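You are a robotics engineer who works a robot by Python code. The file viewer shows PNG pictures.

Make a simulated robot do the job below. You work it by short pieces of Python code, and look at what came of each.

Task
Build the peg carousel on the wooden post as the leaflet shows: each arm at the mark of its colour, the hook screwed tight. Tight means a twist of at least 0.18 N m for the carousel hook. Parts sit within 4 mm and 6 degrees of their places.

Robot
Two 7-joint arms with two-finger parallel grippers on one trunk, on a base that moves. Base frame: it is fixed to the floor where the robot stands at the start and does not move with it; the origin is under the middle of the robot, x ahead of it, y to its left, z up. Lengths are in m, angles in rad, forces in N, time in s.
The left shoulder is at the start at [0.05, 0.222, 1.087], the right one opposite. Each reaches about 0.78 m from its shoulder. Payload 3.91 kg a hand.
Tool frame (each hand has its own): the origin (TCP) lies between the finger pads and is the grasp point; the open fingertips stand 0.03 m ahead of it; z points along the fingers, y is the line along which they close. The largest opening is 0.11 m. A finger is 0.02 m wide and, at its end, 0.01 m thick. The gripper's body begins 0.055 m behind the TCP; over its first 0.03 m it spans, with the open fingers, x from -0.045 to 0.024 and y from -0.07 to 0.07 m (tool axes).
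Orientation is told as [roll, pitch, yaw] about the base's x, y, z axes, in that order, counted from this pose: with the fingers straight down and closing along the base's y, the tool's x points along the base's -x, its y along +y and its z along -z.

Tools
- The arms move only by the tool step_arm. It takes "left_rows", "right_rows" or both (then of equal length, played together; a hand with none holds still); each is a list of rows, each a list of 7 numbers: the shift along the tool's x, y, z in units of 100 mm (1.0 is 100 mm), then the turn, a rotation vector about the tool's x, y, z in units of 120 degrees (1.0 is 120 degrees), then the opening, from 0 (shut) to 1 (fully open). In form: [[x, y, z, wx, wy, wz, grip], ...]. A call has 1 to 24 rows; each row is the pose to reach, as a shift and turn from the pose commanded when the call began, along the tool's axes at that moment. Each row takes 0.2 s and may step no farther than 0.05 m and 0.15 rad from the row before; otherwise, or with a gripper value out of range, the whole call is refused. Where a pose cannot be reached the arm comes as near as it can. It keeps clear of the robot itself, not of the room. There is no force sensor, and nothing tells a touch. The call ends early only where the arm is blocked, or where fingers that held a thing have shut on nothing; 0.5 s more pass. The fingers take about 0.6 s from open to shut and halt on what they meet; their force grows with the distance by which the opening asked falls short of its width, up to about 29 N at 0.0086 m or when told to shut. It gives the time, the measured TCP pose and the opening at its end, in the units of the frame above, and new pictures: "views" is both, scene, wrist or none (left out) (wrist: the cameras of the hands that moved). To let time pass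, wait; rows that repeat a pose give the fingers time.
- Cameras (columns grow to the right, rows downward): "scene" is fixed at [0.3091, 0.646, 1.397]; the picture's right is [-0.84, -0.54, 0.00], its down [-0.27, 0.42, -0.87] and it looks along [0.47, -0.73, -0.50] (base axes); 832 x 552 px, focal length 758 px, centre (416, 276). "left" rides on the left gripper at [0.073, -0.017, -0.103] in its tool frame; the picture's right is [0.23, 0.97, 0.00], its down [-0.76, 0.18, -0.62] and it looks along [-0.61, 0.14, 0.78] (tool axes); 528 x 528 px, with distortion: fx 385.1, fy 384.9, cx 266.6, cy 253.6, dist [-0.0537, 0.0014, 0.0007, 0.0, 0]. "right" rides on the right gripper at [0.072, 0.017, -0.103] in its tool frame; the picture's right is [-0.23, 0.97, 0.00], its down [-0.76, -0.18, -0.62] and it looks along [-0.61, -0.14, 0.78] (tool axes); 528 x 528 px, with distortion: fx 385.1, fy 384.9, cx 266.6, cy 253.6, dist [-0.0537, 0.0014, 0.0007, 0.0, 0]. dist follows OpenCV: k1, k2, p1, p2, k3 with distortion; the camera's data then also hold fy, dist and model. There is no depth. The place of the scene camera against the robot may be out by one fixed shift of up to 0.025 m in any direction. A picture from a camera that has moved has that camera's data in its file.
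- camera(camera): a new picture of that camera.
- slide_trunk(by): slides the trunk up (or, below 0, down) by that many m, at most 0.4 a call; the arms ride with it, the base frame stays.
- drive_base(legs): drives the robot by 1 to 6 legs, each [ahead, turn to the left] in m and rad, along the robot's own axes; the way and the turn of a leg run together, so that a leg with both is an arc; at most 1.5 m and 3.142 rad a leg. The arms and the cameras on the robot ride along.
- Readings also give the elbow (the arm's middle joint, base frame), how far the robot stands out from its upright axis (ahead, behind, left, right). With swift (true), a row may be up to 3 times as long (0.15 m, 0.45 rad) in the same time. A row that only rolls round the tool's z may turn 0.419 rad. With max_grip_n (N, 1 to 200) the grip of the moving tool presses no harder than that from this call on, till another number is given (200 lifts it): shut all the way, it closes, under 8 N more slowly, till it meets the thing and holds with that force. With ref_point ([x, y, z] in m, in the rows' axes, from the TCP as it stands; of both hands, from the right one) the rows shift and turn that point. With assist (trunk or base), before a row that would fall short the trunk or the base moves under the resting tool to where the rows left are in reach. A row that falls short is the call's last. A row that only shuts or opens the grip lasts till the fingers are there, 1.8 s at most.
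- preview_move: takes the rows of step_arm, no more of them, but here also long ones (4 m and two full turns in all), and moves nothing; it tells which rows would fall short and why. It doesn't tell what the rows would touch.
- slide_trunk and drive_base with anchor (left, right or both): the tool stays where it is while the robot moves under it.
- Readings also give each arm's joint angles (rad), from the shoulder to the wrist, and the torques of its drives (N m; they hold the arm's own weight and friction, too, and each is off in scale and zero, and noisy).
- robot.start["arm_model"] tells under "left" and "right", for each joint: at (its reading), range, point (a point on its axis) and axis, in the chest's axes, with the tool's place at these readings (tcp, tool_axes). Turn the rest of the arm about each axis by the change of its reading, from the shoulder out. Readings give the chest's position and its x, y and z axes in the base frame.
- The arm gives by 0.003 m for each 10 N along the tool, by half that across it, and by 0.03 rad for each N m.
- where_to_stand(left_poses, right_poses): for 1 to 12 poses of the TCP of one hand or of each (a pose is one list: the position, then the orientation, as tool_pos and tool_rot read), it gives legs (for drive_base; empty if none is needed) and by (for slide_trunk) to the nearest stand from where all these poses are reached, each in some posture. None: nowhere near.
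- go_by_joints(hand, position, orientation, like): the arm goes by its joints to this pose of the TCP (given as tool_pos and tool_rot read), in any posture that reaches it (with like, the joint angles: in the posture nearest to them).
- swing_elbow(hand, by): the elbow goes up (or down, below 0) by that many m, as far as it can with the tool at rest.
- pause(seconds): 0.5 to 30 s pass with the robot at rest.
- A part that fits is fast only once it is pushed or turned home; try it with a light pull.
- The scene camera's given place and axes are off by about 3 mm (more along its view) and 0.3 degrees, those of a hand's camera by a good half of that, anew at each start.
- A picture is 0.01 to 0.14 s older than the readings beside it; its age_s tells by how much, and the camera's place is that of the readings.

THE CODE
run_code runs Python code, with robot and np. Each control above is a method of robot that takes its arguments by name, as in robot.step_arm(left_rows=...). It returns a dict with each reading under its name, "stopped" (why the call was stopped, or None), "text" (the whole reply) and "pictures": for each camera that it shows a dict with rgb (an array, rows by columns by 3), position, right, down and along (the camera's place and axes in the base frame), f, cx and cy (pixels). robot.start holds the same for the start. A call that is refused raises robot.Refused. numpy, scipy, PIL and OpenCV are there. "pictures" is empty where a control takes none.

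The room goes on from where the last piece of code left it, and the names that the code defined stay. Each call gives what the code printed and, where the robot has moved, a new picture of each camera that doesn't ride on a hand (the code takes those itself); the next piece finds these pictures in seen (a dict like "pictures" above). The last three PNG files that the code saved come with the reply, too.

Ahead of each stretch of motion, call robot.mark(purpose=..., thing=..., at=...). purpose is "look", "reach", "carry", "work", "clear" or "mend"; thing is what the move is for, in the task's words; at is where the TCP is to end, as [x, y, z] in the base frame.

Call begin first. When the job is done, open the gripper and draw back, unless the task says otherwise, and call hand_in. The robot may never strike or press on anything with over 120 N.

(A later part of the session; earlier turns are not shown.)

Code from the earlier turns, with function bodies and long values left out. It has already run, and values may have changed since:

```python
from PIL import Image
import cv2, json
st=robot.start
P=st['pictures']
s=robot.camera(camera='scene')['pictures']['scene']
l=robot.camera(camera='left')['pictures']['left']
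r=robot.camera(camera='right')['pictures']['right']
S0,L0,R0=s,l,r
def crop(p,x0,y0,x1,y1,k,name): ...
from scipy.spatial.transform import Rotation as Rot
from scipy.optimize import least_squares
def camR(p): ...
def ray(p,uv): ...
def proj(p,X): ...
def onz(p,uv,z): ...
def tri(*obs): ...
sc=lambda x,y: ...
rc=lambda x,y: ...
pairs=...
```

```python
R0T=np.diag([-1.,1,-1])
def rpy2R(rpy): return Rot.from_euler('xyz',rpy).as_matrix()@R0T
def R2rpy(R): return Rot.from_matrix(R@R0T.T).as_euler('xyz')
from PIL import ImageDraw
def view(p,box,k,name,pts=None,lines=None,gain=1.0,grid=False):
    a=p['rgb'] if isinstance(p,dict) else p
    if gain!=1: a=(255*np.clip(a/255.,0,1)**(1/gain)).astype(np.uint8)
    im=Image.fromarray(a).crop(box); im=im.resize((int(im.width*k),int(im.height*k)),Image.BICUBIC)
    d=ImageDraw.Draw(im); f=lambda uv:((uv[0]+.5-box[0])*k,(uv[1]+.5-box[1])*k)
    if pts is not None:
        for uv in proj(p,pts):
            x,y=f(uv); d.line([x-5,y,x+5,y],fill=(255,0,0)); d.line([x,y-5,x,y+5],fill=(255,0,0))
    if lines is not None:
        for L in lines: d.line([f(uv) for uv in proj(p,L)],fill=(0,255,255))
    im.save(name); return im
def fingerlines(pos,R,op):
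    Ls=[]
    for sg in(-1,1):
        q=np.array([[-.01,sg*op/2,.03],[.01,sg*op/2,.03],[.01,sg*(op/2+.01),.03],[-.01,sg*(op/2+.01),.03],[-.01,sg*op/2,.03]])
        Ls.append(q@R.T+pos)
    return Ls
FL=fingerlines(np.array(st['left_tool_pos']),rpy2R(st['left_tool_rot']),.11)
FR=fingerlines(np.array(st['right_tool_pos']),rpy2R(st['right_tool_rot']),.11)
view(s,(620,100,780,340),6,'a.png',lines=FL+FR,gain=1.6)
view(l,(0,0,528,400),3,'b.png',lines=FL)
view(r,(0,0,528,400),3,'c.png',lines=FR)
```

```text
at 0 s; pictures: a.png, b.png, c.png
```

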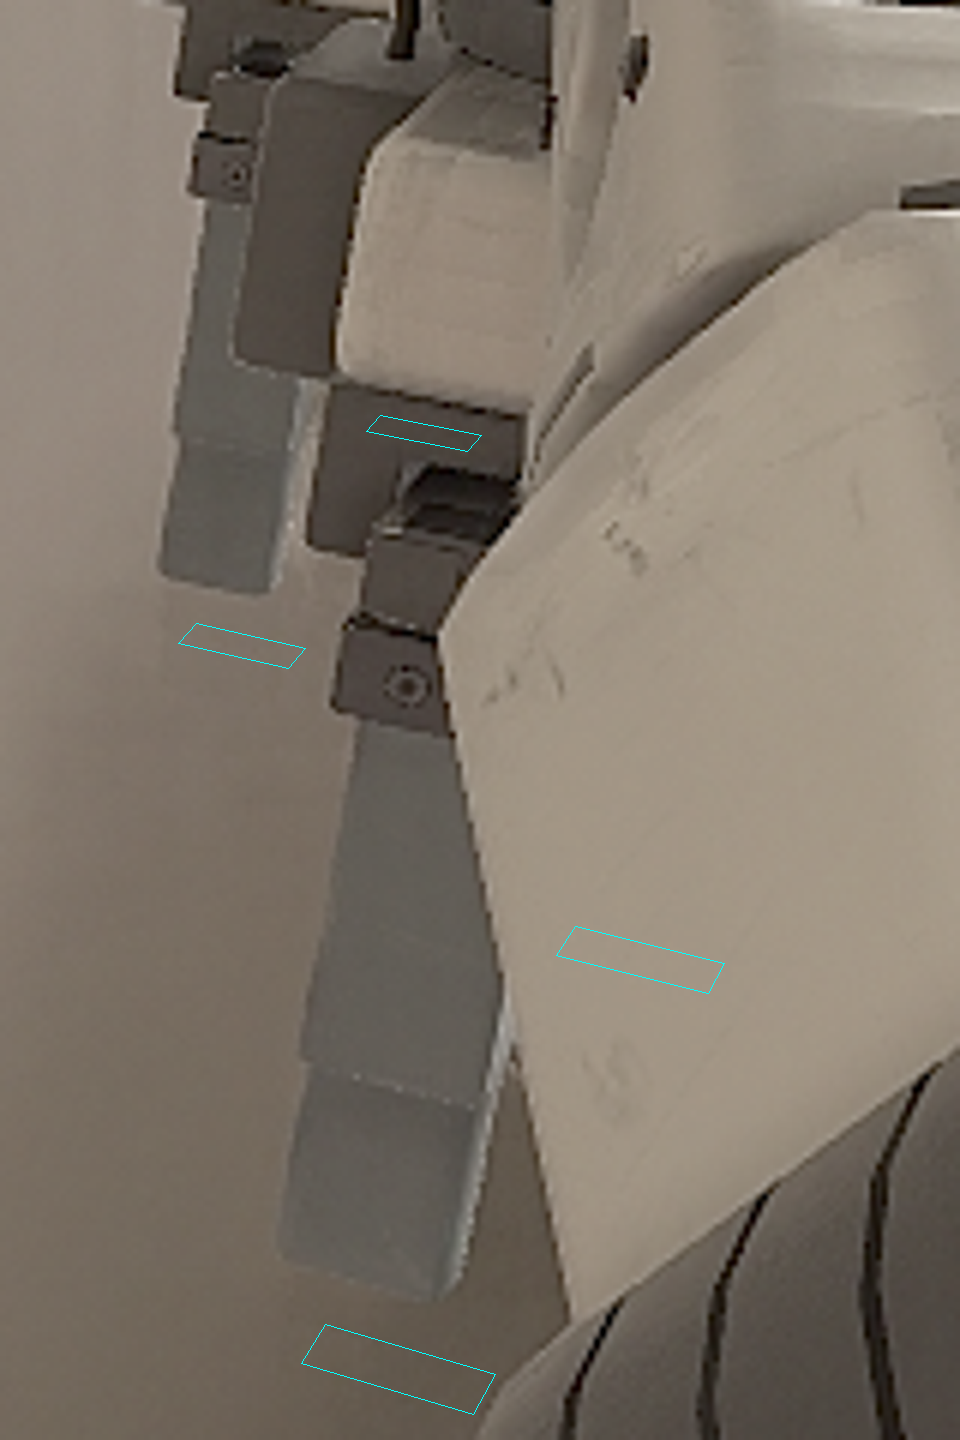

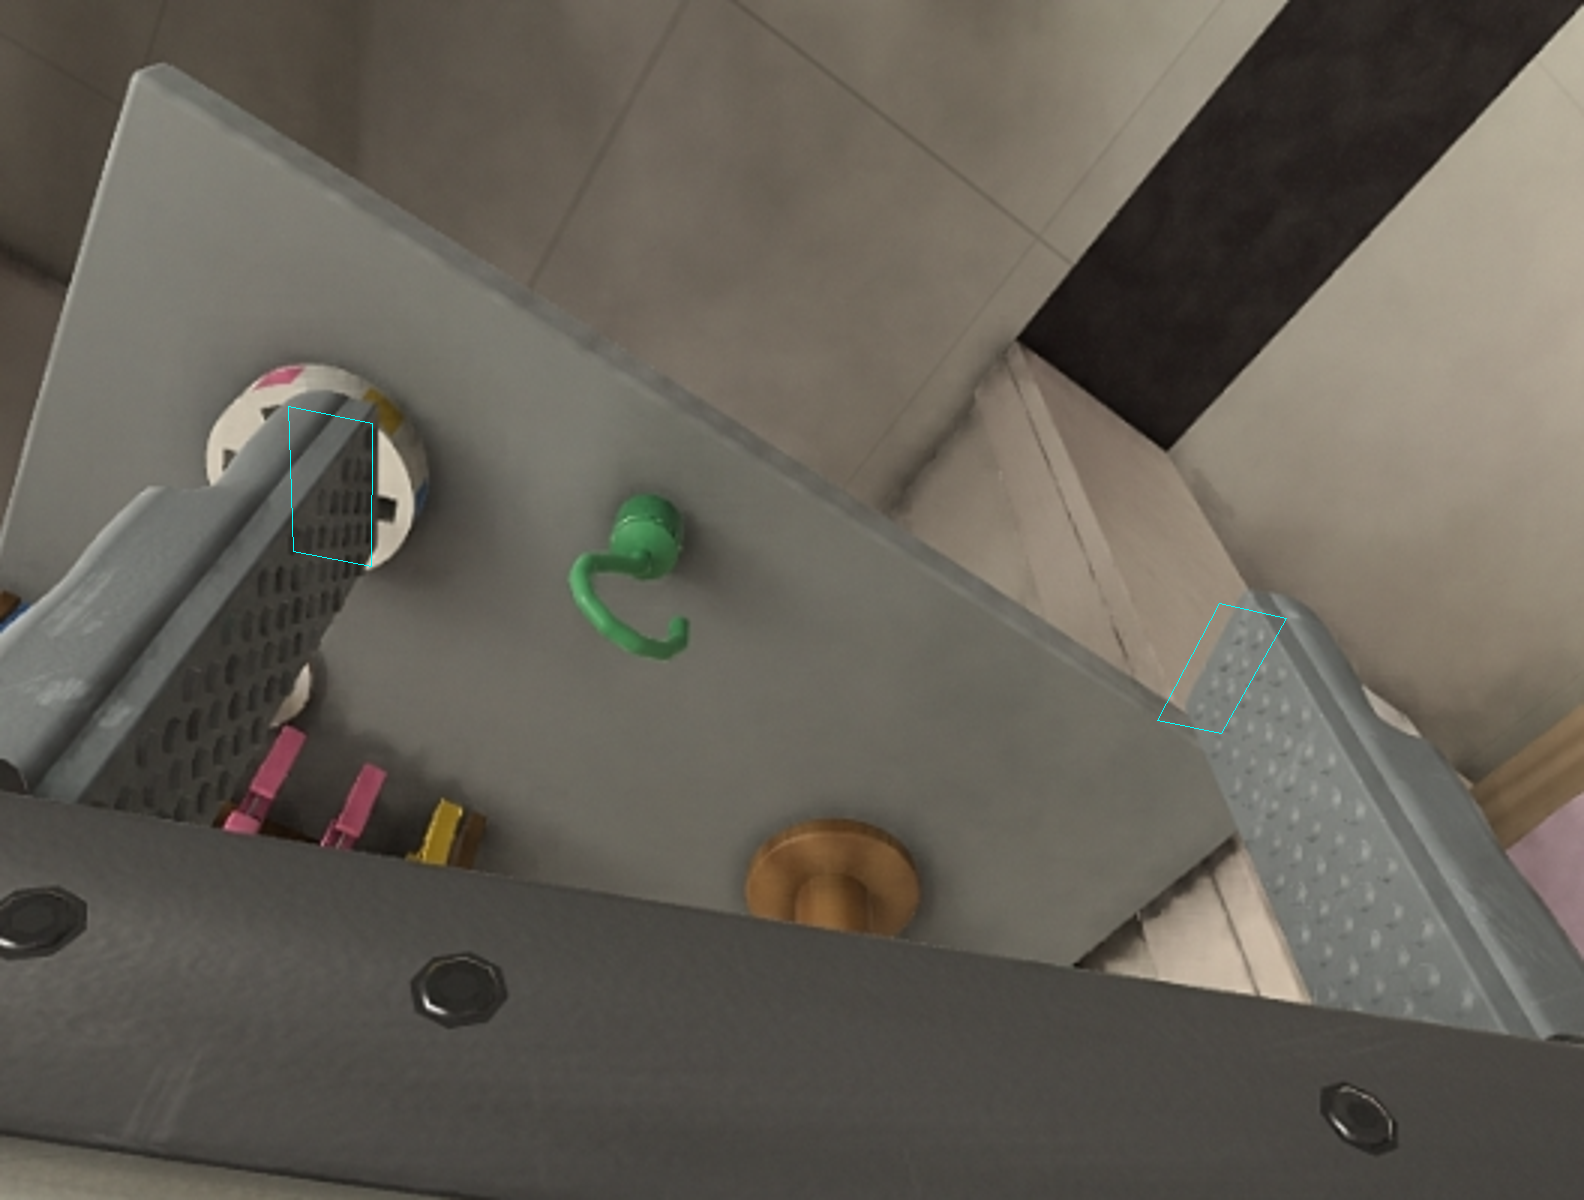

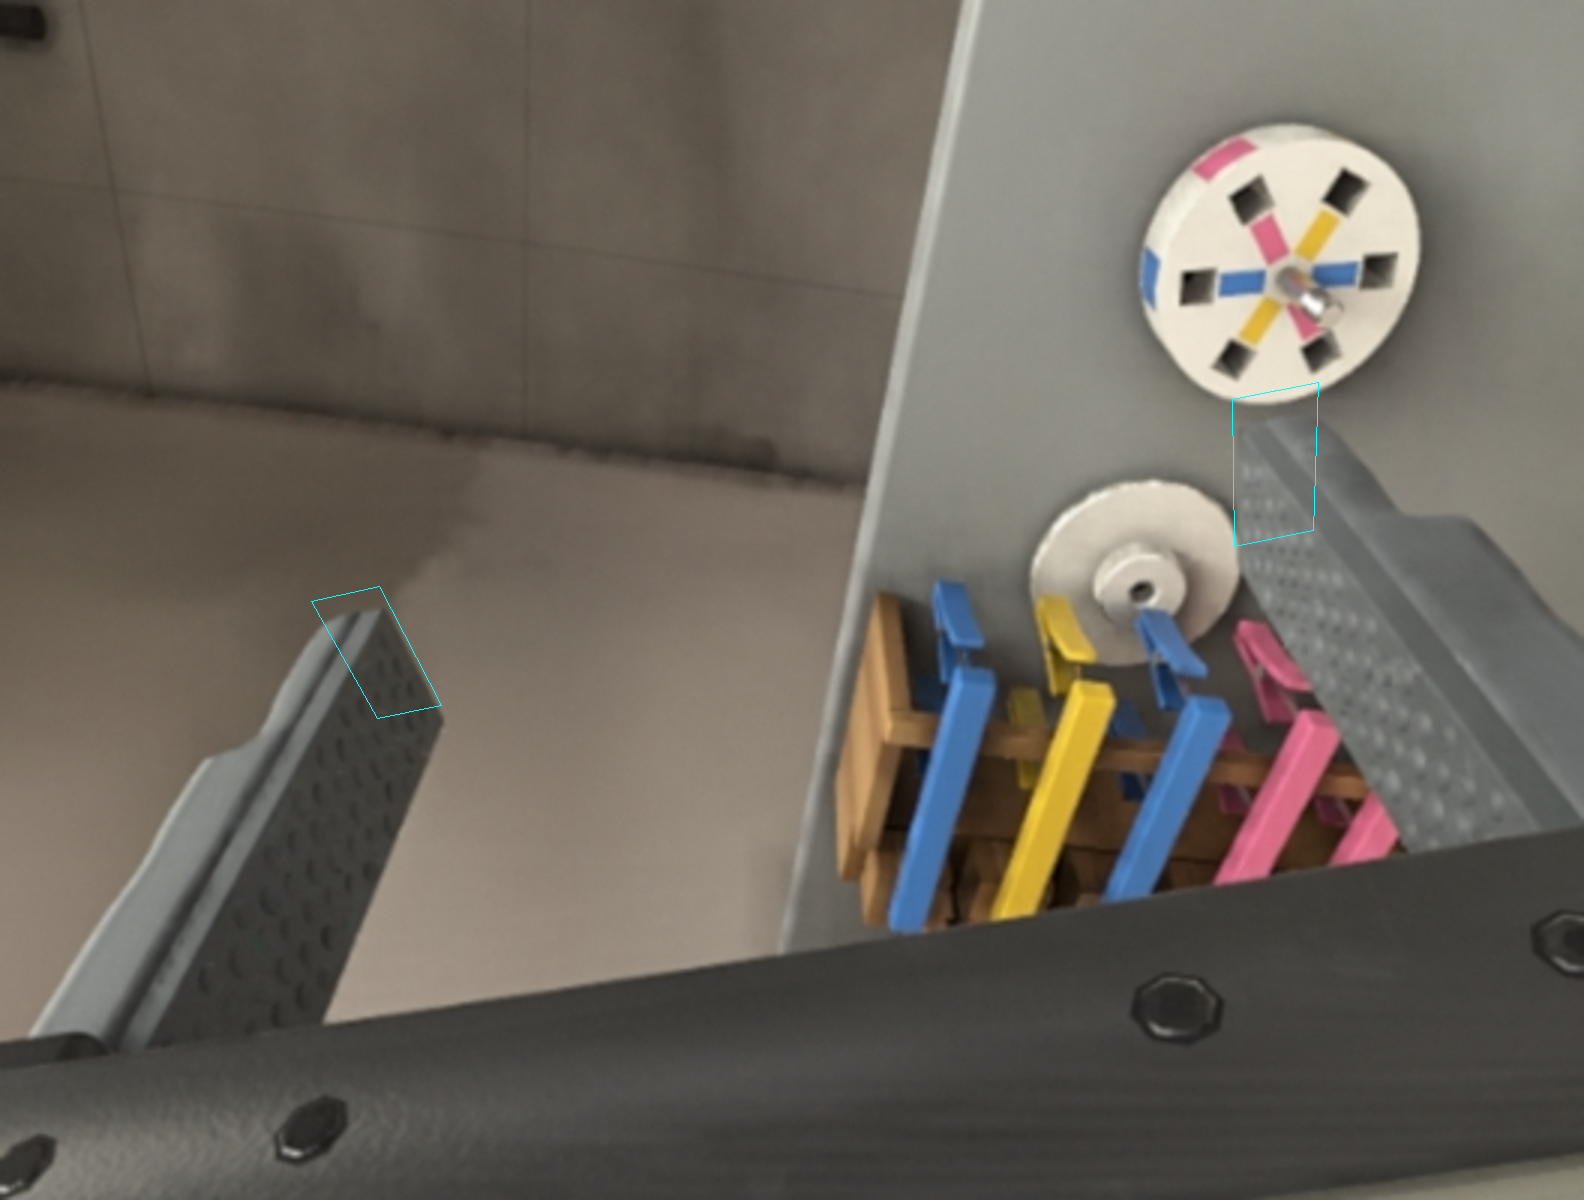

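```python
CORR={'scene':np.zeros(6),'left':np.zeros(6),'right':np.zeros(6)}
def fix(p,c=None):
    c=CORR[p['name']] if c is None else c
    R=camR(p); U,_,Vt=np.linalg.svd(R); R=U@Vt
    q=dict(p); q['position']=np.array(p['position'])+R@c[:3]
    R2=R@Rot.from_rotvec(c[3:]).as_matrix()
    q['right'],q['down'],q['along']=R2.T
    return q
S0['name']='scene';L0['name']='left';R0['name']='right'
lc=lambda x,y:(x/4-.5,y/4-.5); c3=lambda x,y:(x/3-.5,y/3-.5)
tracks=[[(S0,sc(*a)),(R0,rc(*b))] for a,b in pairs.values()]
tracks+=[[(S0,(680,407)),(L0,lc(180,100))],[(S0,(250+1250/5-.5,380+252/5-.5)),(L0,lc(905,832))],
 [(S0,sc(466,864)),(L0,lc(602,1070))],[(S0,sc(613,801)),(L0,lc(497,1024))],[(S0,sc(755,738)),(L0,lc(394,974)),(R0,rc(788,937))]]
tracks[2].append((L0,lc(511,678)))
def toolpt(rd,h,q): return np.array(rd[h+'_tool_pos'])+rpy2R(rd[h+'_tool_rot'])@np.array(q)
known=[(L0,c3(378,405),toolpt(st,'left',[.0095,-.055,.03])),(L0,c3(375,540),toolpt(st,'left',[-.0095,-.055,.03])),(L0,c3(1252,592),toolpt(st,'left',[.0095,.055,.03])),(L0,c3(1185,707),toolpt(st,'left',[-.0095,.055,.03])),
(R0,c3(384,610),toolpt(st,'right',[.0095,-.055,.03])),(R0,c3(443,722),toolpt(st,'right',[-.0095,-.055,.03])),(R0,c3(1238,428),toolpt(st,'right',[.0095,.055,.03])),(R0,c3(1240,565),toolpt(st,'right',[-.0095,.055,.03])),
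(S0,(620+368/6-.5,100+1272/6-.5),toolpt(st,'left',[0,.06,.03])),(S0,(620+219/6-.5,100+582/6-.5),toolpt(st,'right',[0,.06,.03]))]
names=['scene','left','right']
sig={'scene':np.array([.012]*3+[.005]*3),'left':np.array([.002]*3+[.003]*3),'right':np.array([.002]*3+[.003]*3)}
def res(x):
    C={n:x[6*i:6*i+6] for i,n in enumerate(names)}; X=x[18:].reshape(-1,3); out=[C[n]/sig[n] for n in names]
    for t,Xi in zip(tracks,X):
        for p,uv in t: out.append((proj(fix(p,C[p['name']]),Xi)[0]-uv)/.6)
    for p,uv,Xi in known: out.append((proj(fix(p,C[p['name']]),Xi)[0]-uv)/1.5)
    return np.concatenate(out)
x0=np.concatenate([np.zeros(18)]+[tri(*t)[0] for t in tracks])
so=least_squares(res,x0,x_scale=.001)
for i,n in enumerate(names): CORR[n]=so.x[6*i:6*i+6]
print(CORR,so.cost); X=so.x[18:].reshape(-1,3); print(X); print(so.fun[18:].round(1))
s,l,r=fix(S0),fix(L0),fix(R0)
zt=X[11,2]
print('table edge',[onz(s,uv,zt) for uv in[(680,407),(437,551),(545,322)]],[onz(l,uv,zt) for uv in [(45,25),(395,240),(410,278),(358,322),(0,185)]])
print('post base',onz(s,(250+293/5,380+412/5),zt+.01),onz(l,lc(1110,1195),zt+.01))
print('wall foot',[onz(l,uv,0) for uv in[(339,114),(389,150),(430,0),(528,5),(296,170)]],[onz(r,uv,0) for uv in[(0,128),(288,163)]])
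```

```text
{'scene': array([ 0.005 ,  0.01  ,  0.0006, -0.0025, -0.0022,  0.002 ]), 'left': array([-0.0018,  0.0013,  0.004 , -0.0019, -0.0033, -0.0013]), 'right': array([-0.0006, -0.0024, -0.0001,  0.0026,  0.0006, -0.0015])} 11.182605312860314
[[ 0.5221 -0.0635  0.8229]
 [ 0.5253 -0.0364  0.8232]
 [ 0.5506 -0.0254  0.8228]
 [ 0.5726 -0.0421  0.8227]
 [ 0.5686 -0.0693  0.8232]
 [ 0.544  -0.0798  0.8232]
 [ 0.6537 -0.1004  0.8139]
 [ 0.6252 -0.167   0.8933]
 [ 0.639  -0.1319  0.8927]
 [ 0.653  -0.0968  0.8928]
 [ 0.547  -0.0527  0.8581]
 [ 0.4202 -0.1175  0.797 ]
 [ 0.5558  0.0944  0.8544]
 [ 0.6987  0.007   0.8201]
 [ 0.6853 -0.0293  0.8196]
 [ 0.6701 -0.0629  0.8216]]
[-0.2 -0.1 -0.  -0.1 -0.1 -0.1 -0.  -0.1 -0.1  0.5  0.1 -0.4 -0.7  0.7 -0.2 -0.2 -0.  -0.2 -0.  -0.  -0.  -0.   0.1  0.1  0.   0.1  0.2  0.2  0.   0.2 -0.3
 -0.3 -0.  -0.3  0.6  0.6  0.1  0.6  0.4  0.4  0.1  0.4  0.1  0.1  0.   0.1 -0.5 -0.3  0.1 -0.5  0.1  0.1 -0.   0.1  0.2  0.4 -0.2  0.5 -0.2 -0.4  0.2 -0.5
 -0.5 -0.6  0.1  0.1 -0.2 -0.7  0.4 -0.4  0.7  1.  -1.1 -0.4  0.1 -0.3  0.2 -0.1  0.2  0.  -0.1 -0.  -0.4  0.   0.1 -0.2  0.8 -0.7]
table edge [array([ 0.4198, -0.1174,  0.797 ]), array([0.5549, 0.2198, 0.797 ]), array([ 0.6324, -0.1999,  0.797 ])] [array([ 0.4208, -0.1172,  0.797 ]), array([0.59 , 0.334, 0.797]), array([0.6511, 0.3873, 0.797 ]), array([0.7626, 0.3471, 0.797 ]), array([ 0.6236, -0.1953,  0.797 ])]
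post base [0.7276 0.2014 0.807 ] [0.7294 0.1987 0.807 ]
wall foot [array([0.6681, 0.4016, 0.    ]), array([0.7435, 0.6074, 0.    ]), array([0.308 , 0.5394, 0.    ]), array([0.2457, 0.8125, 0.    ]), array([0.8888, 0.3215, 0.    ])] [array([ 0.6385, -1.0991,  0.    ]), array([ 0.975 , -0.2301,  0.    ])]
at 0 s; pictures: none, as the robot has not moved
```

```python
TH=np.radians(-21.6); U=np.array([np.cos(TH),np.sin(TH),0]); V=np.array([-np.sin(TH),np.cos(TH),0]); Z=np.array([0,0,1.])
T=np.array([U,V,Z]); uvz=lambda X:np.array(X)@T.T; xyz=lambda q:np.array(q,float)@T
print('wall edge rays',[uvz(onz(s,uv,z)) for uv,z in[((197,551),1.0),((197,551),.9),((197,551),.8),((91,30),1.3),((91,30),1.25)]])
print('wall L',[uvz(onz(l,uv,0)) for uv in[(339,114),(325,131),(296,170)]])
print('wall corner',[ (z,uvz(onz(l,(416,197),z))) for z in(.4,.6,.8,.9)])
print('post',uvz([.7285,.2,.807]))
pc=lambda x,y:(250+x/5-.5,380+y/5-.5)
for z in(.87,.88,.89,.9): print(z,onz(s,pc(272,168),z),onz(s,pc(268,115),z))
key=[onz(s,pc(*q),.895) for q in[(208,121),(297,81),(327,108),(234,148)]]
print(uvz(key), np.degrees(np.arctan2(*(key[0]-key[1]+key[3]-key[2])[1::-1])))
ends=[((178,360),(478,584)),((325,307),(632,520)),((465,257),(773,459)),((601,208),(914,402)),((733,162),(1047,348)),((856,117),(1178,297))]
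for a,b in ends: print(uvz(onz(s,sc(*a),.893)),uvz(onz(s,sc(*b),.893)))
print('hub',uvz(X[:6].mean(0)),'washer',uvz(X[6]))
print('hook',uvz(tri((s,pc(1320,325)),(l,lc(860,752)))[0]), uvz(tri((s,pc(1358,95)),(l,lc(815,835)))[0]))
# leaflet
src=np.float32([[397,66],[449,247],[174,344],[104,119]])
src=np.float32([[397.5,65.5],[452.5,247],[174,344.3],[186.8,104.8]])
W,H=1600,1000
dst=np.float32([[W,0],[W,H],[0,H],[W/4,0]])+20
Hm=cv2.getPerspectiveTransform(src-.5,dst)
lf=cv2.warpPerspective(S0['rgb'],Hm,(W+40,H+40),flags=cv2.INTER_CUBIC)
Image.fromarray(np.clip(lf*1.5,0,255).astype(np.uint8)).save('a.png')
for z in(.85,.87,.89): print(z,uvz(onz(s,(458,251),z)),uvz(onz(s,(169,354),z)))
print(uvz(onz(s,(177,417),.797)))
```

```text
wall edge rays [array([0.3887, 0.6354, 1.    ]), array([0.4778, 0.6155, 0.9   ]), array([0.5668, 0.5955, 0.8   ]), array([0.4793, 0.6119, 1.3   ]), array([0.727 , 0.5545, 1.25  ])]
wall L [array([0.4733, 0.6193, 0.    ]), array([0.5421, 0.6188, 0.    ]), array([0.708 , 0.6261, 0.    ])]
wall corner [(0.4, array([0.4502, 0.7751, 0.4   ])), (0.6, array([0.4054, 0.6361, 0.6   ])), (0.8, array([0.3605, 0.4971, 0.8   ])), (0.9, array([0.3381, 0.4275, 0.9   ]))]
post [0.6037 0.4541 0.807 ]
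0.87 [0.7318 0.1967 0.87  ] [0.7436 0.1839 0.87  ]
0.88 [0.7235 0.2054 0.88  ] [0.7351 0.1929 0.88  ]
0.89 [0.7152 0.2141 0.89  ] [0.7265 0.2018 0.89  ]
0.9 [0.7069 0.2228 0.9   ] [0.718  0.2108 0.9   ]
[[0.6011 0.4684 0.895 ]
 [0.6017 0.4478 0.895 ]
 [0.5906 0.447  0.895 ]
 [0.5906 0.4681 0.895 ]] 69.3152931105388
[0.7483 0.2658 0.893 ] [0.6415 0.2654 0.893 ]
[0.7484 0.2275 0.893 ] [0.642  0.2265 0.893 ]
[0.7483 0.1898 0.893 ] [0.6432 0.1888 0.893 ]
[0.7484 0.1516 0.893 ] [0.6432 0.1504 0.893 ]
[0.7479 0.1135 0.893 ] [0.6433 0.1126 0.893 ]
[0.7483 0.0761 0.893 ] [0.6427 0.0746 0.893 ]
hub [0.5282 0.1524 0.823 ] washer [0.6447 0.1473 0.8139]
hook [0.4803 0.2736 0.8271] [0.4797 0.2663 0.8843]
0.85 [0.8224 0.077  0.85  ] [0.8212 0.522  0.85  ]
0.87 [0.7935 0.1007 0.87  ] [0.7922 0.5291 0.87  ]
0.89 [0.7645 0.1243 0.89  ] [0.7633 0.5362 0.89  ]
[0.7692 0.5402 0.797 ]
at 0 s; pictures: a.png
```

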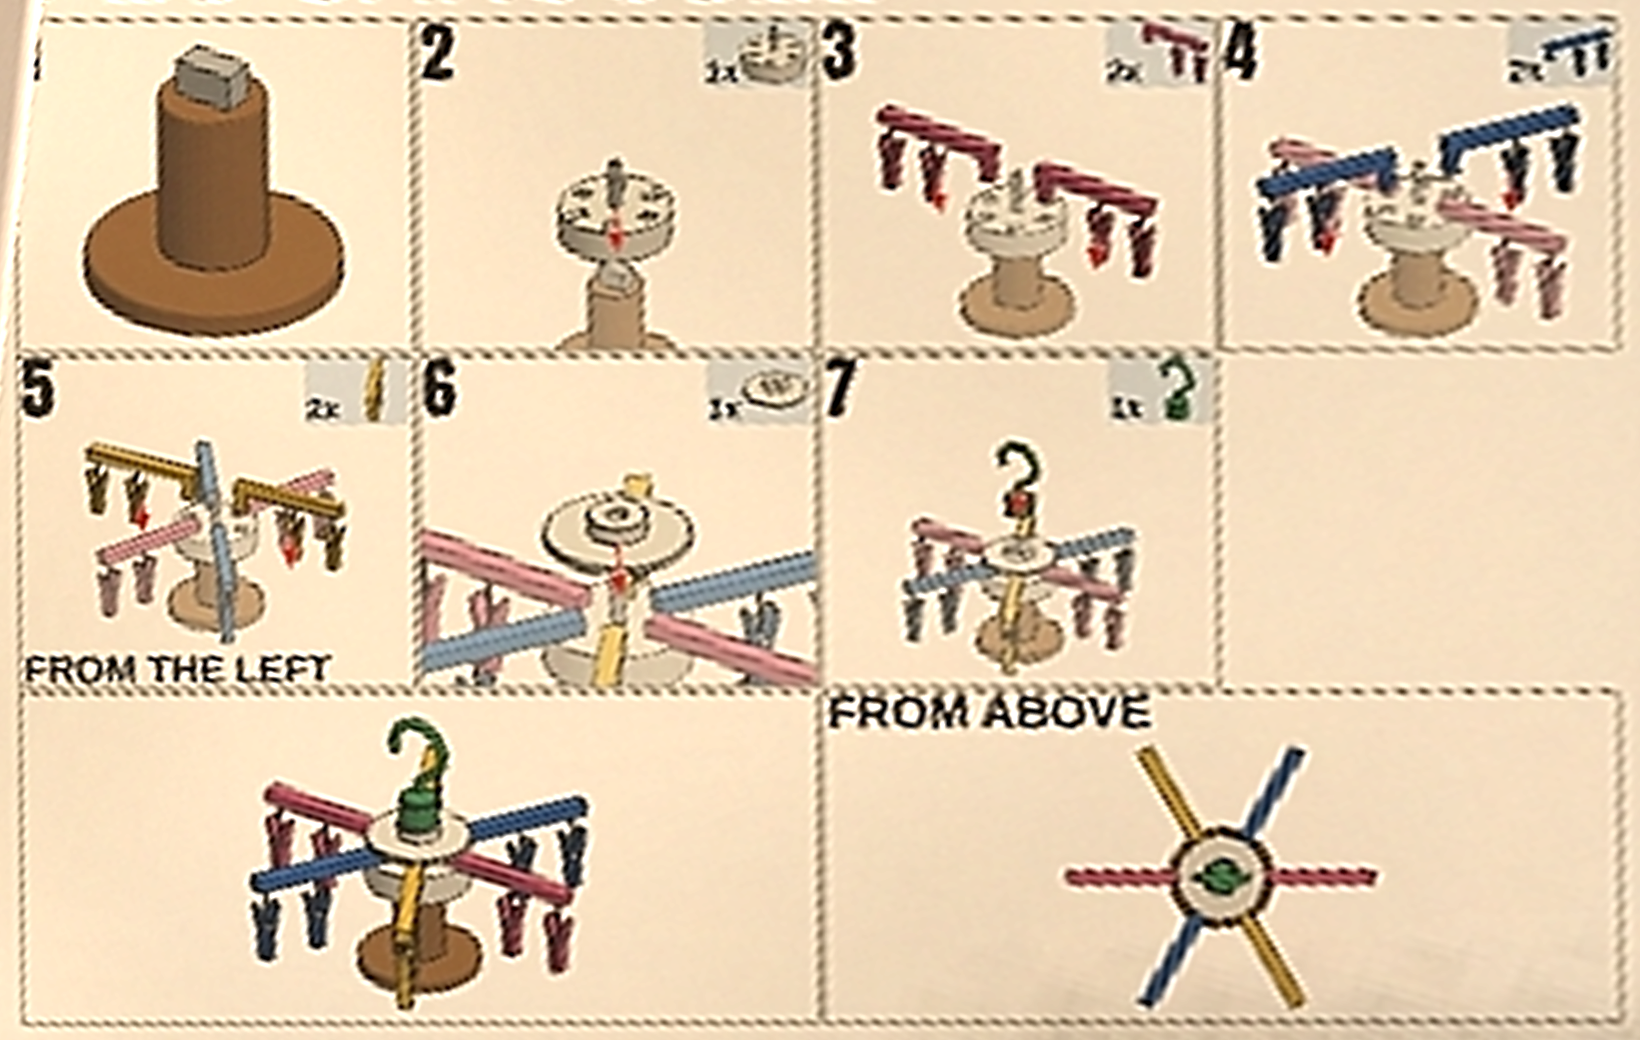

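```python
def onplane(p,uv,n,c):
    o,d=ray(p,uv); return o+d*(c-o@n)/(d@n)
for v_ in(.10,.115,.125): print(v_,uvz(onplane(s,(458,249),V,v_)),uvz(onplane(s,(395.5,43),V,v_)))
def Ry(psi): return rpy2R([0,0,TH+np.radians(psi)])
def pose(q,psi): return [float(a) for a in list(xyz(q))+list(R2rpy(Ry(psi)))]
PU,PV=.6037,.4541
poses=[pose([.528,.152,.83],-150),pose([.73,.075,.915],-180),pose([.73,.265,1.0],-180),pose([.48,.274,.86],-60),pose([PU,PV,1.03],-100)]
for ph in(90,-90,150,-30,-150,30):
    poses.append(pose([PU+.045*np.cos(np.radians(ph)),PV+.045*np.sin(np.radians(ph)),.935],ph))
print(robot.where_to_stand(right_poses=poses)['text'])
print(robot.where_to_stand(left_poses=poses)['text'])
view(S0,(0,0,832,552),2,'a.png',gain=1.6)
view(L0,(280,0,528,380),4,'b.png')
```

```text
0.1 [0.7944 0.1    0.8727] [0.9468 0.1    1.1364]
0.115 [0.776  0.115  0.8853] [0.9246 0.115  1.1426]
0.125 [0.7638 0.125  0.8937] [0.9099 0.125  1.1467]
legs: [[0.0, 0.644], [0.375, 0.0], [0.0, -0.644]]
by: 0.1
legs: [[0.0, -0.588], [0.2704, 0.0], [0.0, 0.326]]
by: 0.0
at 0 s; pictures: scene, a.png, b.png
```

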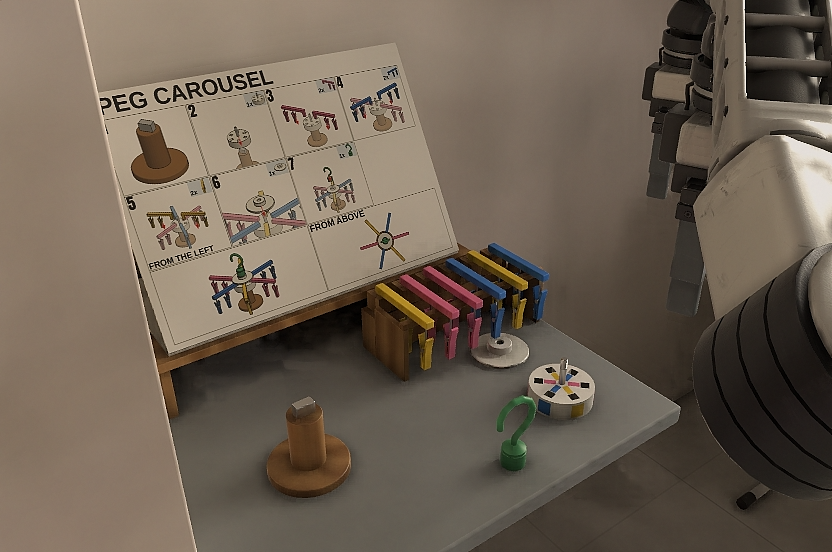

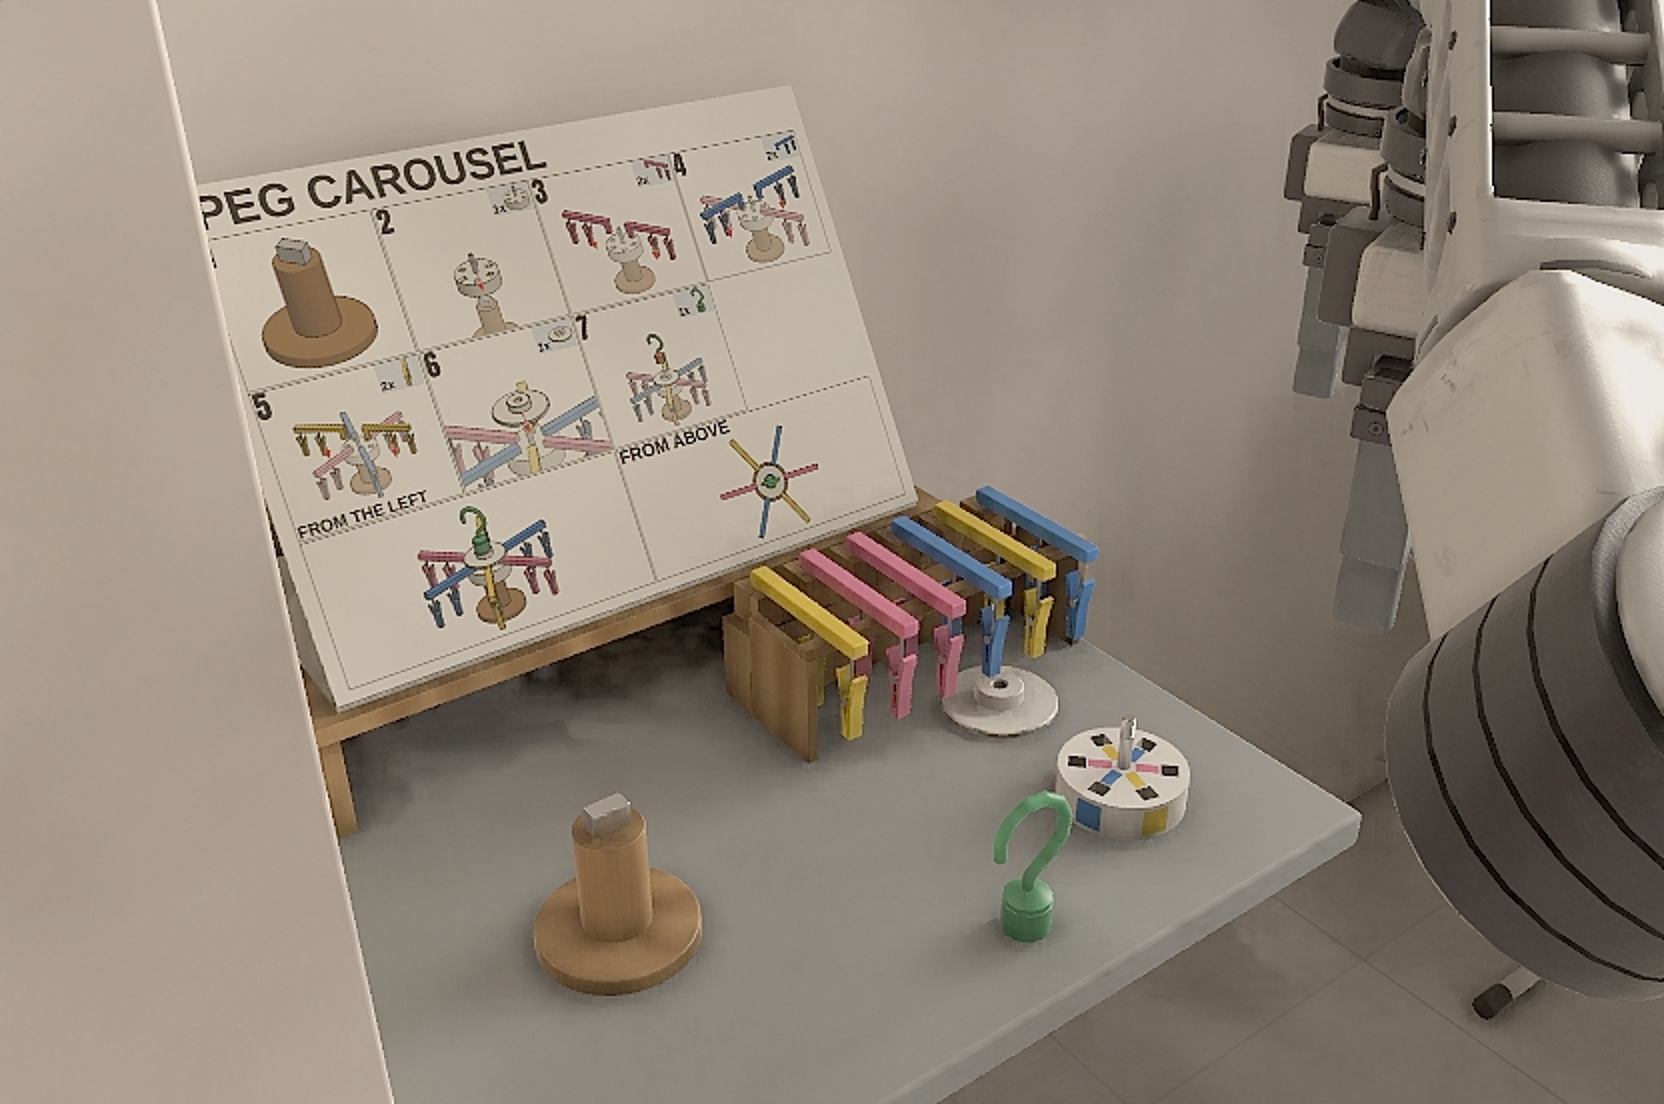

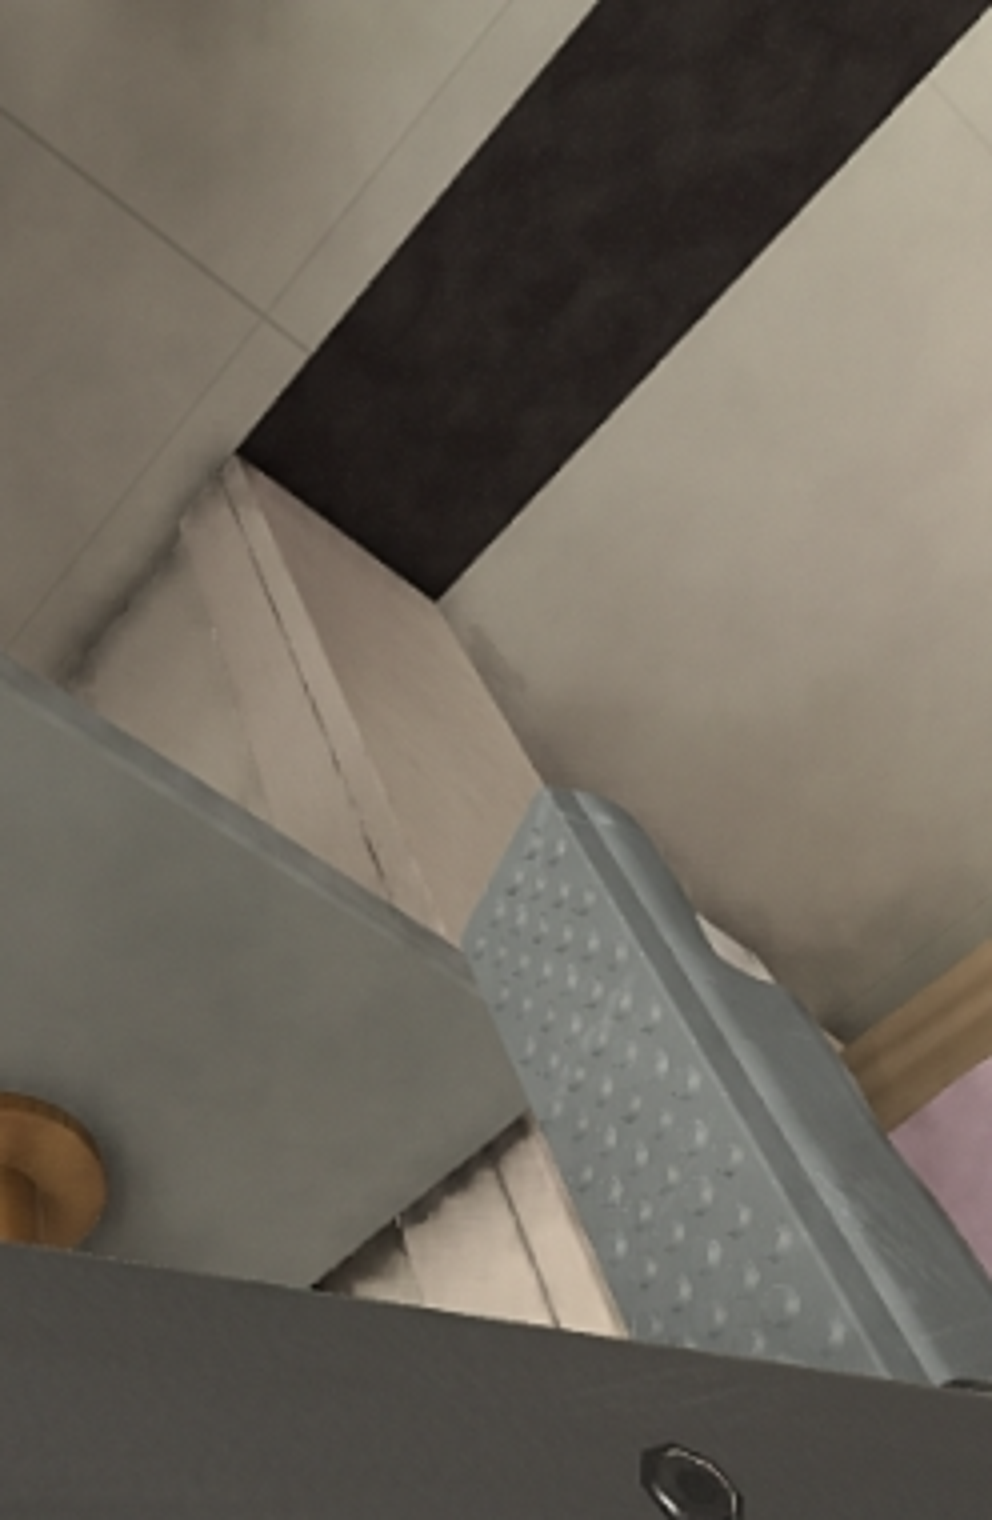

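```python
from scipy.interpolate import PchipInterpolator
from scipy.ndimage import gaussian_filter1d
RD=st
CMD={h:[np.array(st['arm_model'][h]['tcp'])+[0,0,1.0875],rpy2R([0,0,0]),1.0] for h in('left','right')}
def meas(h='right',rd=None):
    rd=rd or RD; return np.array(rd[h+'_tool_pos']),rpy2R(rd[h+'_tool_rot'])
def torows(h,seq):
    p0,R0_,_=CMD[h]
    return [[float(a) for a in list(R0_.T@(p-p0)/.1)+list(Rot.from_matrix(R0_.T@R).as_rotvec()/np.radians(120))+[min(1,max(0,g))]] for p,R,g in seq]
def unwrap_rows(rows):
    prev=np.zeros(3)
    for r_ in rows:
        w=np.array(r_[3:6]); n=np.linalg.norm(w)
        if n>1e-6:
            alt=w*(1-3/n)
            if np.linalg.norm(alt-prev)<np.linalg.norm(w-prev): w=alt
        r_[3:6]=[float(a) for a in w]; prev=w
    return rows
def plan(h,wps,ds=.04,da=.14,n=None,blend=.6):
    """wps: (pos, rotvec in base axes from the present commanded orientation, grip)"""
    p0,R0_,g0=CMD[h]
    K=np.array([np.r_[p0,0,0,0,g0]]+[np.r_[p,w,g] for p,w,g in wps])
    c=np.maximum(np.maximum(np.linalg.norm(np.diff(K[:,:3],axis=0),axis=1)/ds,np.linalg.norm(np.diff(K[:,3:6],axis=0),axis=1)/da),1e-3)
    t=np.r_[0,np.cumsum(c)]; pad=1.5*blend
    tt=np.arange(-4*blend-1,t[-1]+4*blend+1,.02)
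    D=np.stack([np.interp(tt,t,K[:,i]) for i in range(7)],1)
    w=max(1,int(2*pad/.02))|1
    from scipy.ndimage import uniform_filter1d
    D=uniform_filter1d(D,w,axis=0,mode='nearest')
    n=n or int(np.ceil(t[-1]+2*pad))
    ts=np.linspace(-pad,t[-1]+pad,n+1)[1:]
    Q=np.stack([np.interp(ts,tt,D[:,i]) for i in range(7)],1); Q[-1]=K[-1]
    return [(q[:3],Rot.from_rotvec(q[3:6]).as_matrix()@R0_,q[6]) for q in Q]
def show(rd,h='right'):
    p,R=meas(h,rd); e=R2rpy(R)
    print('t',rd['time_s'],'stop',rd['stopped'],'uvz',uvz(p),'psi %.2f'%np.degrees(e[2]-TH),'zaxis',uvz(R[:,2])[:2],'open',rd[h+'_opening'],'| err mm',(uvz(p-CMD[h][0])*1e3).round(1),'mrad',(uvz(Rot.from_matrix(R@CMD[h][1].T).as_rotvec())*1e3).round(1))
    print('   q',rd[h+'_joint angles'],'tau',rd[h+'_joint torques'],'elbow',uvz(rd[h+'_elbow']),'chest z',rd['chest position'][2])
LOG=[]
def run(right=None,left=None,**kw):
    global RD
    a={}
    for h,seq in(('right',right),('left',left)):
        if seq: a[h+'_rows']=unwrap_rows(torows(h,seq))
    RD=robot.step_arm(**a,**kw)
    for h,seq in(('right',right),('left',left)):
        if seq: CMD[h]=[np.array(seq[-1][0]),seq[-1][1],seq[-1][2]]; show(RD,h)
    if RD['stopped']: print(RD['text'])
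    LOG.append((RD,[np.copy(x) for x in CMD['right']]))
    return RD
PICS={}
def snap(cam,key):
    p=robot.camera(camera=cam)['pictures'][cam]; p['name']=cam; p['rd']={k:v for k,v in RD.items() if k!='pictures'}; PICS[key]=p; return p
for k,p in(('S0',S0),('L0',L0),('R0',R0)): p['rd']=st; PICS[k]=p
zr=lambda d:np.array([0,0,np.radians(d)])
seqL=plan('left',[([.33,.22,.85],zr(0),1),([.22,.27,.56],zr(0),1)],n=18)
seqR=plan('right',[([.31,-.28,.95],zr(-50),1)],n=18)
print(robot.preview_move(left_rows=torows('left',seqL),right_rows=torows('right',seqR))['text'])
def fk(h,q):
    m=st['arm_model'][h]; R=np.eye(3); t=np.zeros(3); pts=[];ax=[]
    for i in range(7):
        a=np.array(m['axis'][i]);p=np.array(m['point'][i]); pts.append(R@p+t); ax.append(R@a)
        Ri=Rot.from_rotvec(a/np.linalg.norm(a)*(q[i]-m['at'][i])).as_matrix(); t=t+R@(p-Ri@p); R=R@Ri
    return R@np.array(m['tcp'])+t,R@np.array(m['tool_axes']).T,np.array(pts),np.array(ax)
def ik(h,p,R,el):
    m=st['arm_model'][h]; rg=np.array(m['range'])
    f=lambda q:(lambda o:np.r_[(o[0]-p)*100,Rot.from_matrix(o[1]@R.T).as_rotvec()*20,(o[2][3]-el)])(fk(h,q))
    so=least_squares(f,np.clip(m['at'],rg[:,0]+.01,rg[:,1]-.01),bounds=rg.T); return so.x,fk(h,so.x)[2][3],so.fun[:6]
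for yaw in(0,.3,.6): print(ik('left',np.array([.22,.25,.56-1.087]),rpy2R([0,0,yaw]),np.array([-.05,.33,-.27])))
```

```text
every row is in reach
(array([-0.414 ,  0.4294, -0.2509,  1.8767, -2.8623,  1.3582, -2.7857]), array([-0.0419,  0.3416, -0.2574]), array([ 0.0001,  0.0001,  0.    , -0.0006,  0.0002, -0.    ]))
(array([-0.414 ,  0.4294, -0.251 ,  1.8768, -2.8623,  1.3582, -2.4856]), array([-0.0419,  0.3417, -0.2574]), array([ 0.0001,  0.0001,  0.    , -0.0006,  0.0002, -0.    ]))
(array([-0.414 ,  0.4295, -0.2511,  1.8768, -2.8623,  1.3582, -2.1855]), array([-0.0419,  0.3417, -0.2574]), array([ 0.0001,  0.0001,  0.    , -0.0006,  0.0002, -0.    ]))
at 0 s; pictures: scene
```

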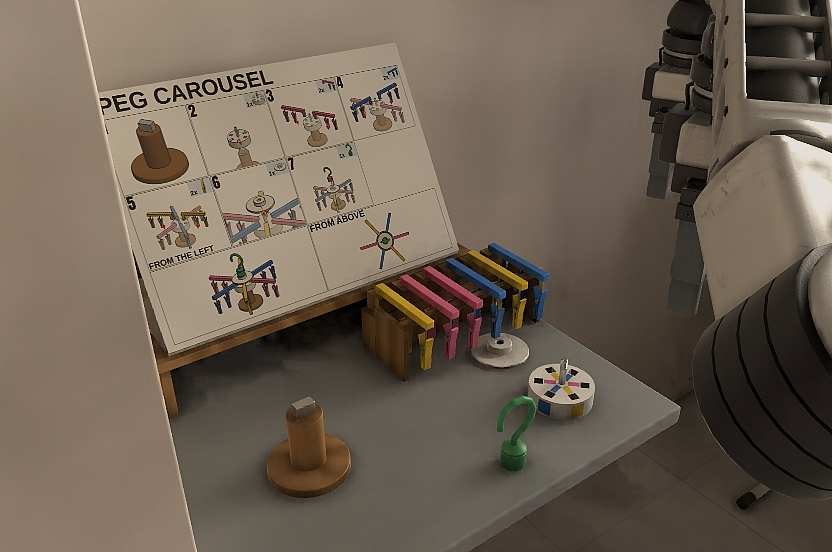

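```python
HUB0=xyz([.5282,.1524,.823])
robot.mark(purpose='reach',thing='hub',at=[float(a) for a in HUB0+[0,0,.19]])
seqL=plan('left',[([.22,.25,.56],zr(15),1)],n=17)
seqR=plan('right',[([.31,-.27,.92],zr(-50),1)],n=17)
run(right=seqR,left=seqL)
z0=RD['chest position'][2]
RD=robot.slide_trunk(by=.10); print(RD['text'])
p=snap('left','L1'); view(p,(0,0,528,528),1.5,'a.png')
p=snap('right','R1'); view(p,(0,0,528,528),1.5,'b.png')
```

```text
t 3.9 stop None uvz [ 0.3871 -0.1368  0.9182] psi -28.48 zaxis [ 0.0009 -0.0005] open 0.11 | err mm [-0.5  0.1 -1.8] mrad [-0.5 -0.9 -1.3]
   q [1.745, 1.316, -1.674, 2.342, -1.496, 1.588, -1.243] tau [7.91, -2.92, 4.47, 0.12, 0.06, 0.2, -0.05] elbow [ 0.321  -0.4155  1.1047] chest z 1.0895
t 3.9 stop None uvz [0.1104 0.3125 0.5595] psi 36.55 zaxis [ 0.002 -0.001] open 0.1099 | err mm [-2.1 -0.9 -0.5] mrad [-1.  -2.  -0.8]
   q [0.833, 0.939, -2.046, 1.876, -2.56, 0.845, -1.421] tau [5.76, 3.67, 1.77, 3.29, 0.01, 0.17, 0.1] elbow [0.0076 0.4907 0.956 ] chest z 1.0895
time_s: 5.7
left_tool_pos: [0.2187, 0.2507, 0.6588]
left_tool_rot: [-0.002, -0.001, 0.261]
left_opening: 0.1099
left_joint angles: [0.833, 0.937, -2.044, 1.873, -2.56, 0.845, -1.421]
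left_joint torques: [6.51, 4.51, 1.51, 3.52, -0.08, 0.15, 0.1]
left_elbow: [0.1859, 0.4484, 1.0533]
right_tool_pos: [0.3099, -0.2698, 1.018]
right_tool_rot: [0.0, -0.001, -0.874]
right_opening: 0.11
right_joint angles: [1.74, 1.316, -1.669, 2.342, -1.496, 1.59, -1.244]
right_joint torques: [8.27, -3.49, 4.63, -0.24, 0.11, 0.28, -0.01]
right_elbow: [0.1407, -0.5067, 1.2045]
trunk travel left (down, up): [-0.429, 0.053]
robot x, y, heading: [-0.0006, -0.0004, 0.001]
stands out: [0.371, 0.293, 0.523, 0.567]
chest position: [0.0007, 0.0004, 1.1886]
chest axes: [[1.0, 0.0, -0.0001], [0.0, 1.0, 0.0], [0.0001, 0.0, 1.0]]
at 6 s; pictures: scene, a.png, b.png
```

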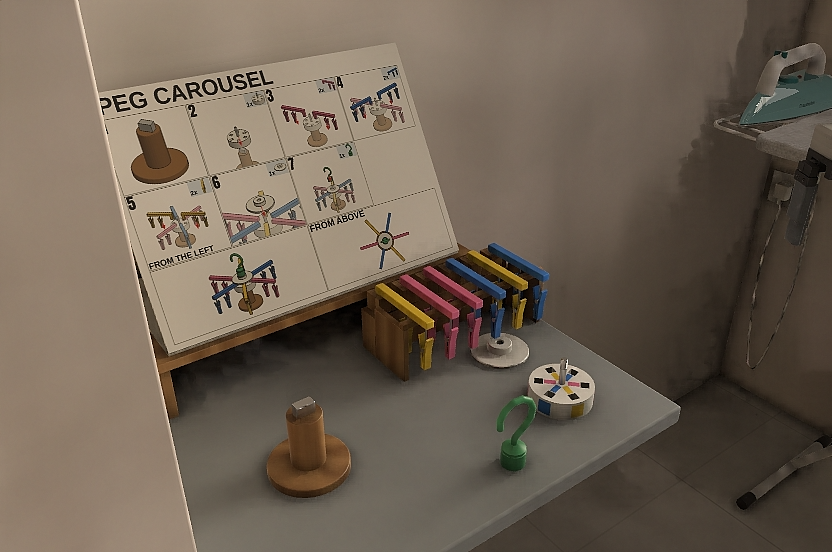

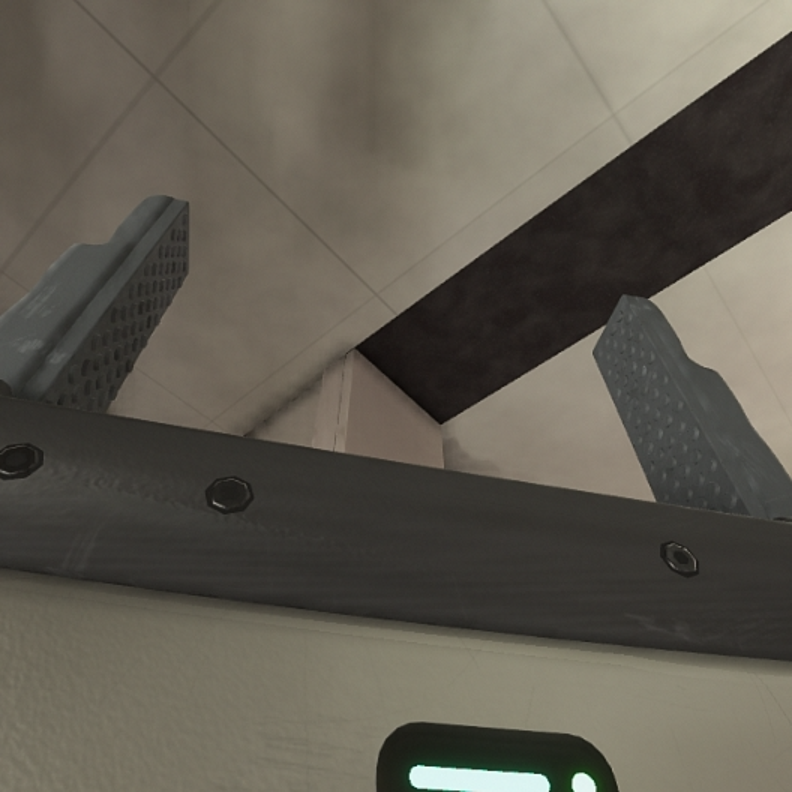

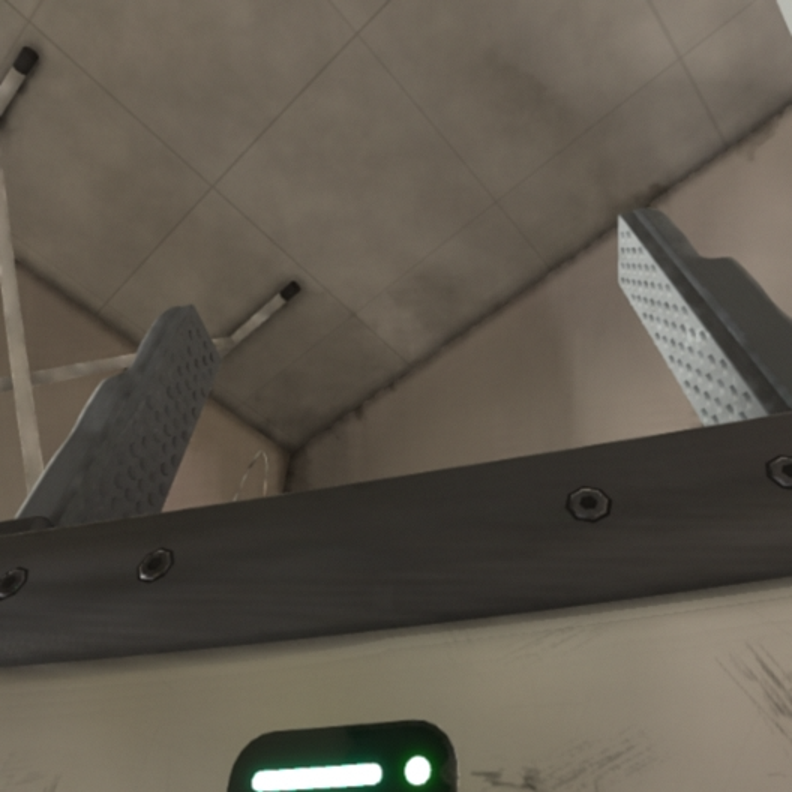

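```python
RD=robot.drive_base(legs=[[0,.93],[.17,0],[.2,-.93]]); print(RD['text'])
def resync(h='right'):
    p,R=meas(h); CMD[h][0]=p; CMD[h][1]=R
resync('left');resync('right')
p=snap('right','R2'); view(p,(0,0,528,528),2,'b.png')
p=snap('scene','S2')
```

```text
time_s: 12.1
left_tool_pos: [0.4858, 0.4811, 0.6595]
left_tool_rot: [0.0, -0.002, 0.278]
left_opening: 0.1099
left_joint angles: [0.833, 0.941, -2.044, 1.876, -2.56, 0.843, -1.422]
left_joint torques: [5.43, 4.31, 1.54, 3.44, -0.04, 0.03, 0.08]
left_elbow: [0.4416, 0.684, 1.055]
right_tool_pos: [0.586, -0.036, 1.0198]
right_tool_rot: [0.0, -0.005, -0.856]
right_opening: 0.11
right_joint angles: [1.738, 1.314, -1.665, 2.342, -1.496, 1.59, -1.243]
right_joint torques: [7.56, -3.93, 4.48, -0.4, -0.05, 0.15, -0.01]
right_elbow: [0.4221, -0.2751, 1.203]
trunk travel left (down, up): [-0.43, 0.053]
robot x, y, heading: [0.2713, 0.2288, 0.016]
stands out: [0.371, 0.293, 0.523, 0.567]
chest position: [0.2709, 0.2276, 1.1887]
chest axes: [[0.9999, 0.017, 0.0001], [-0.017, 0.9999, 0.0], [-0.0001, 0.0, 1.0]]
at 12 s; pictures: scene, b.png
```

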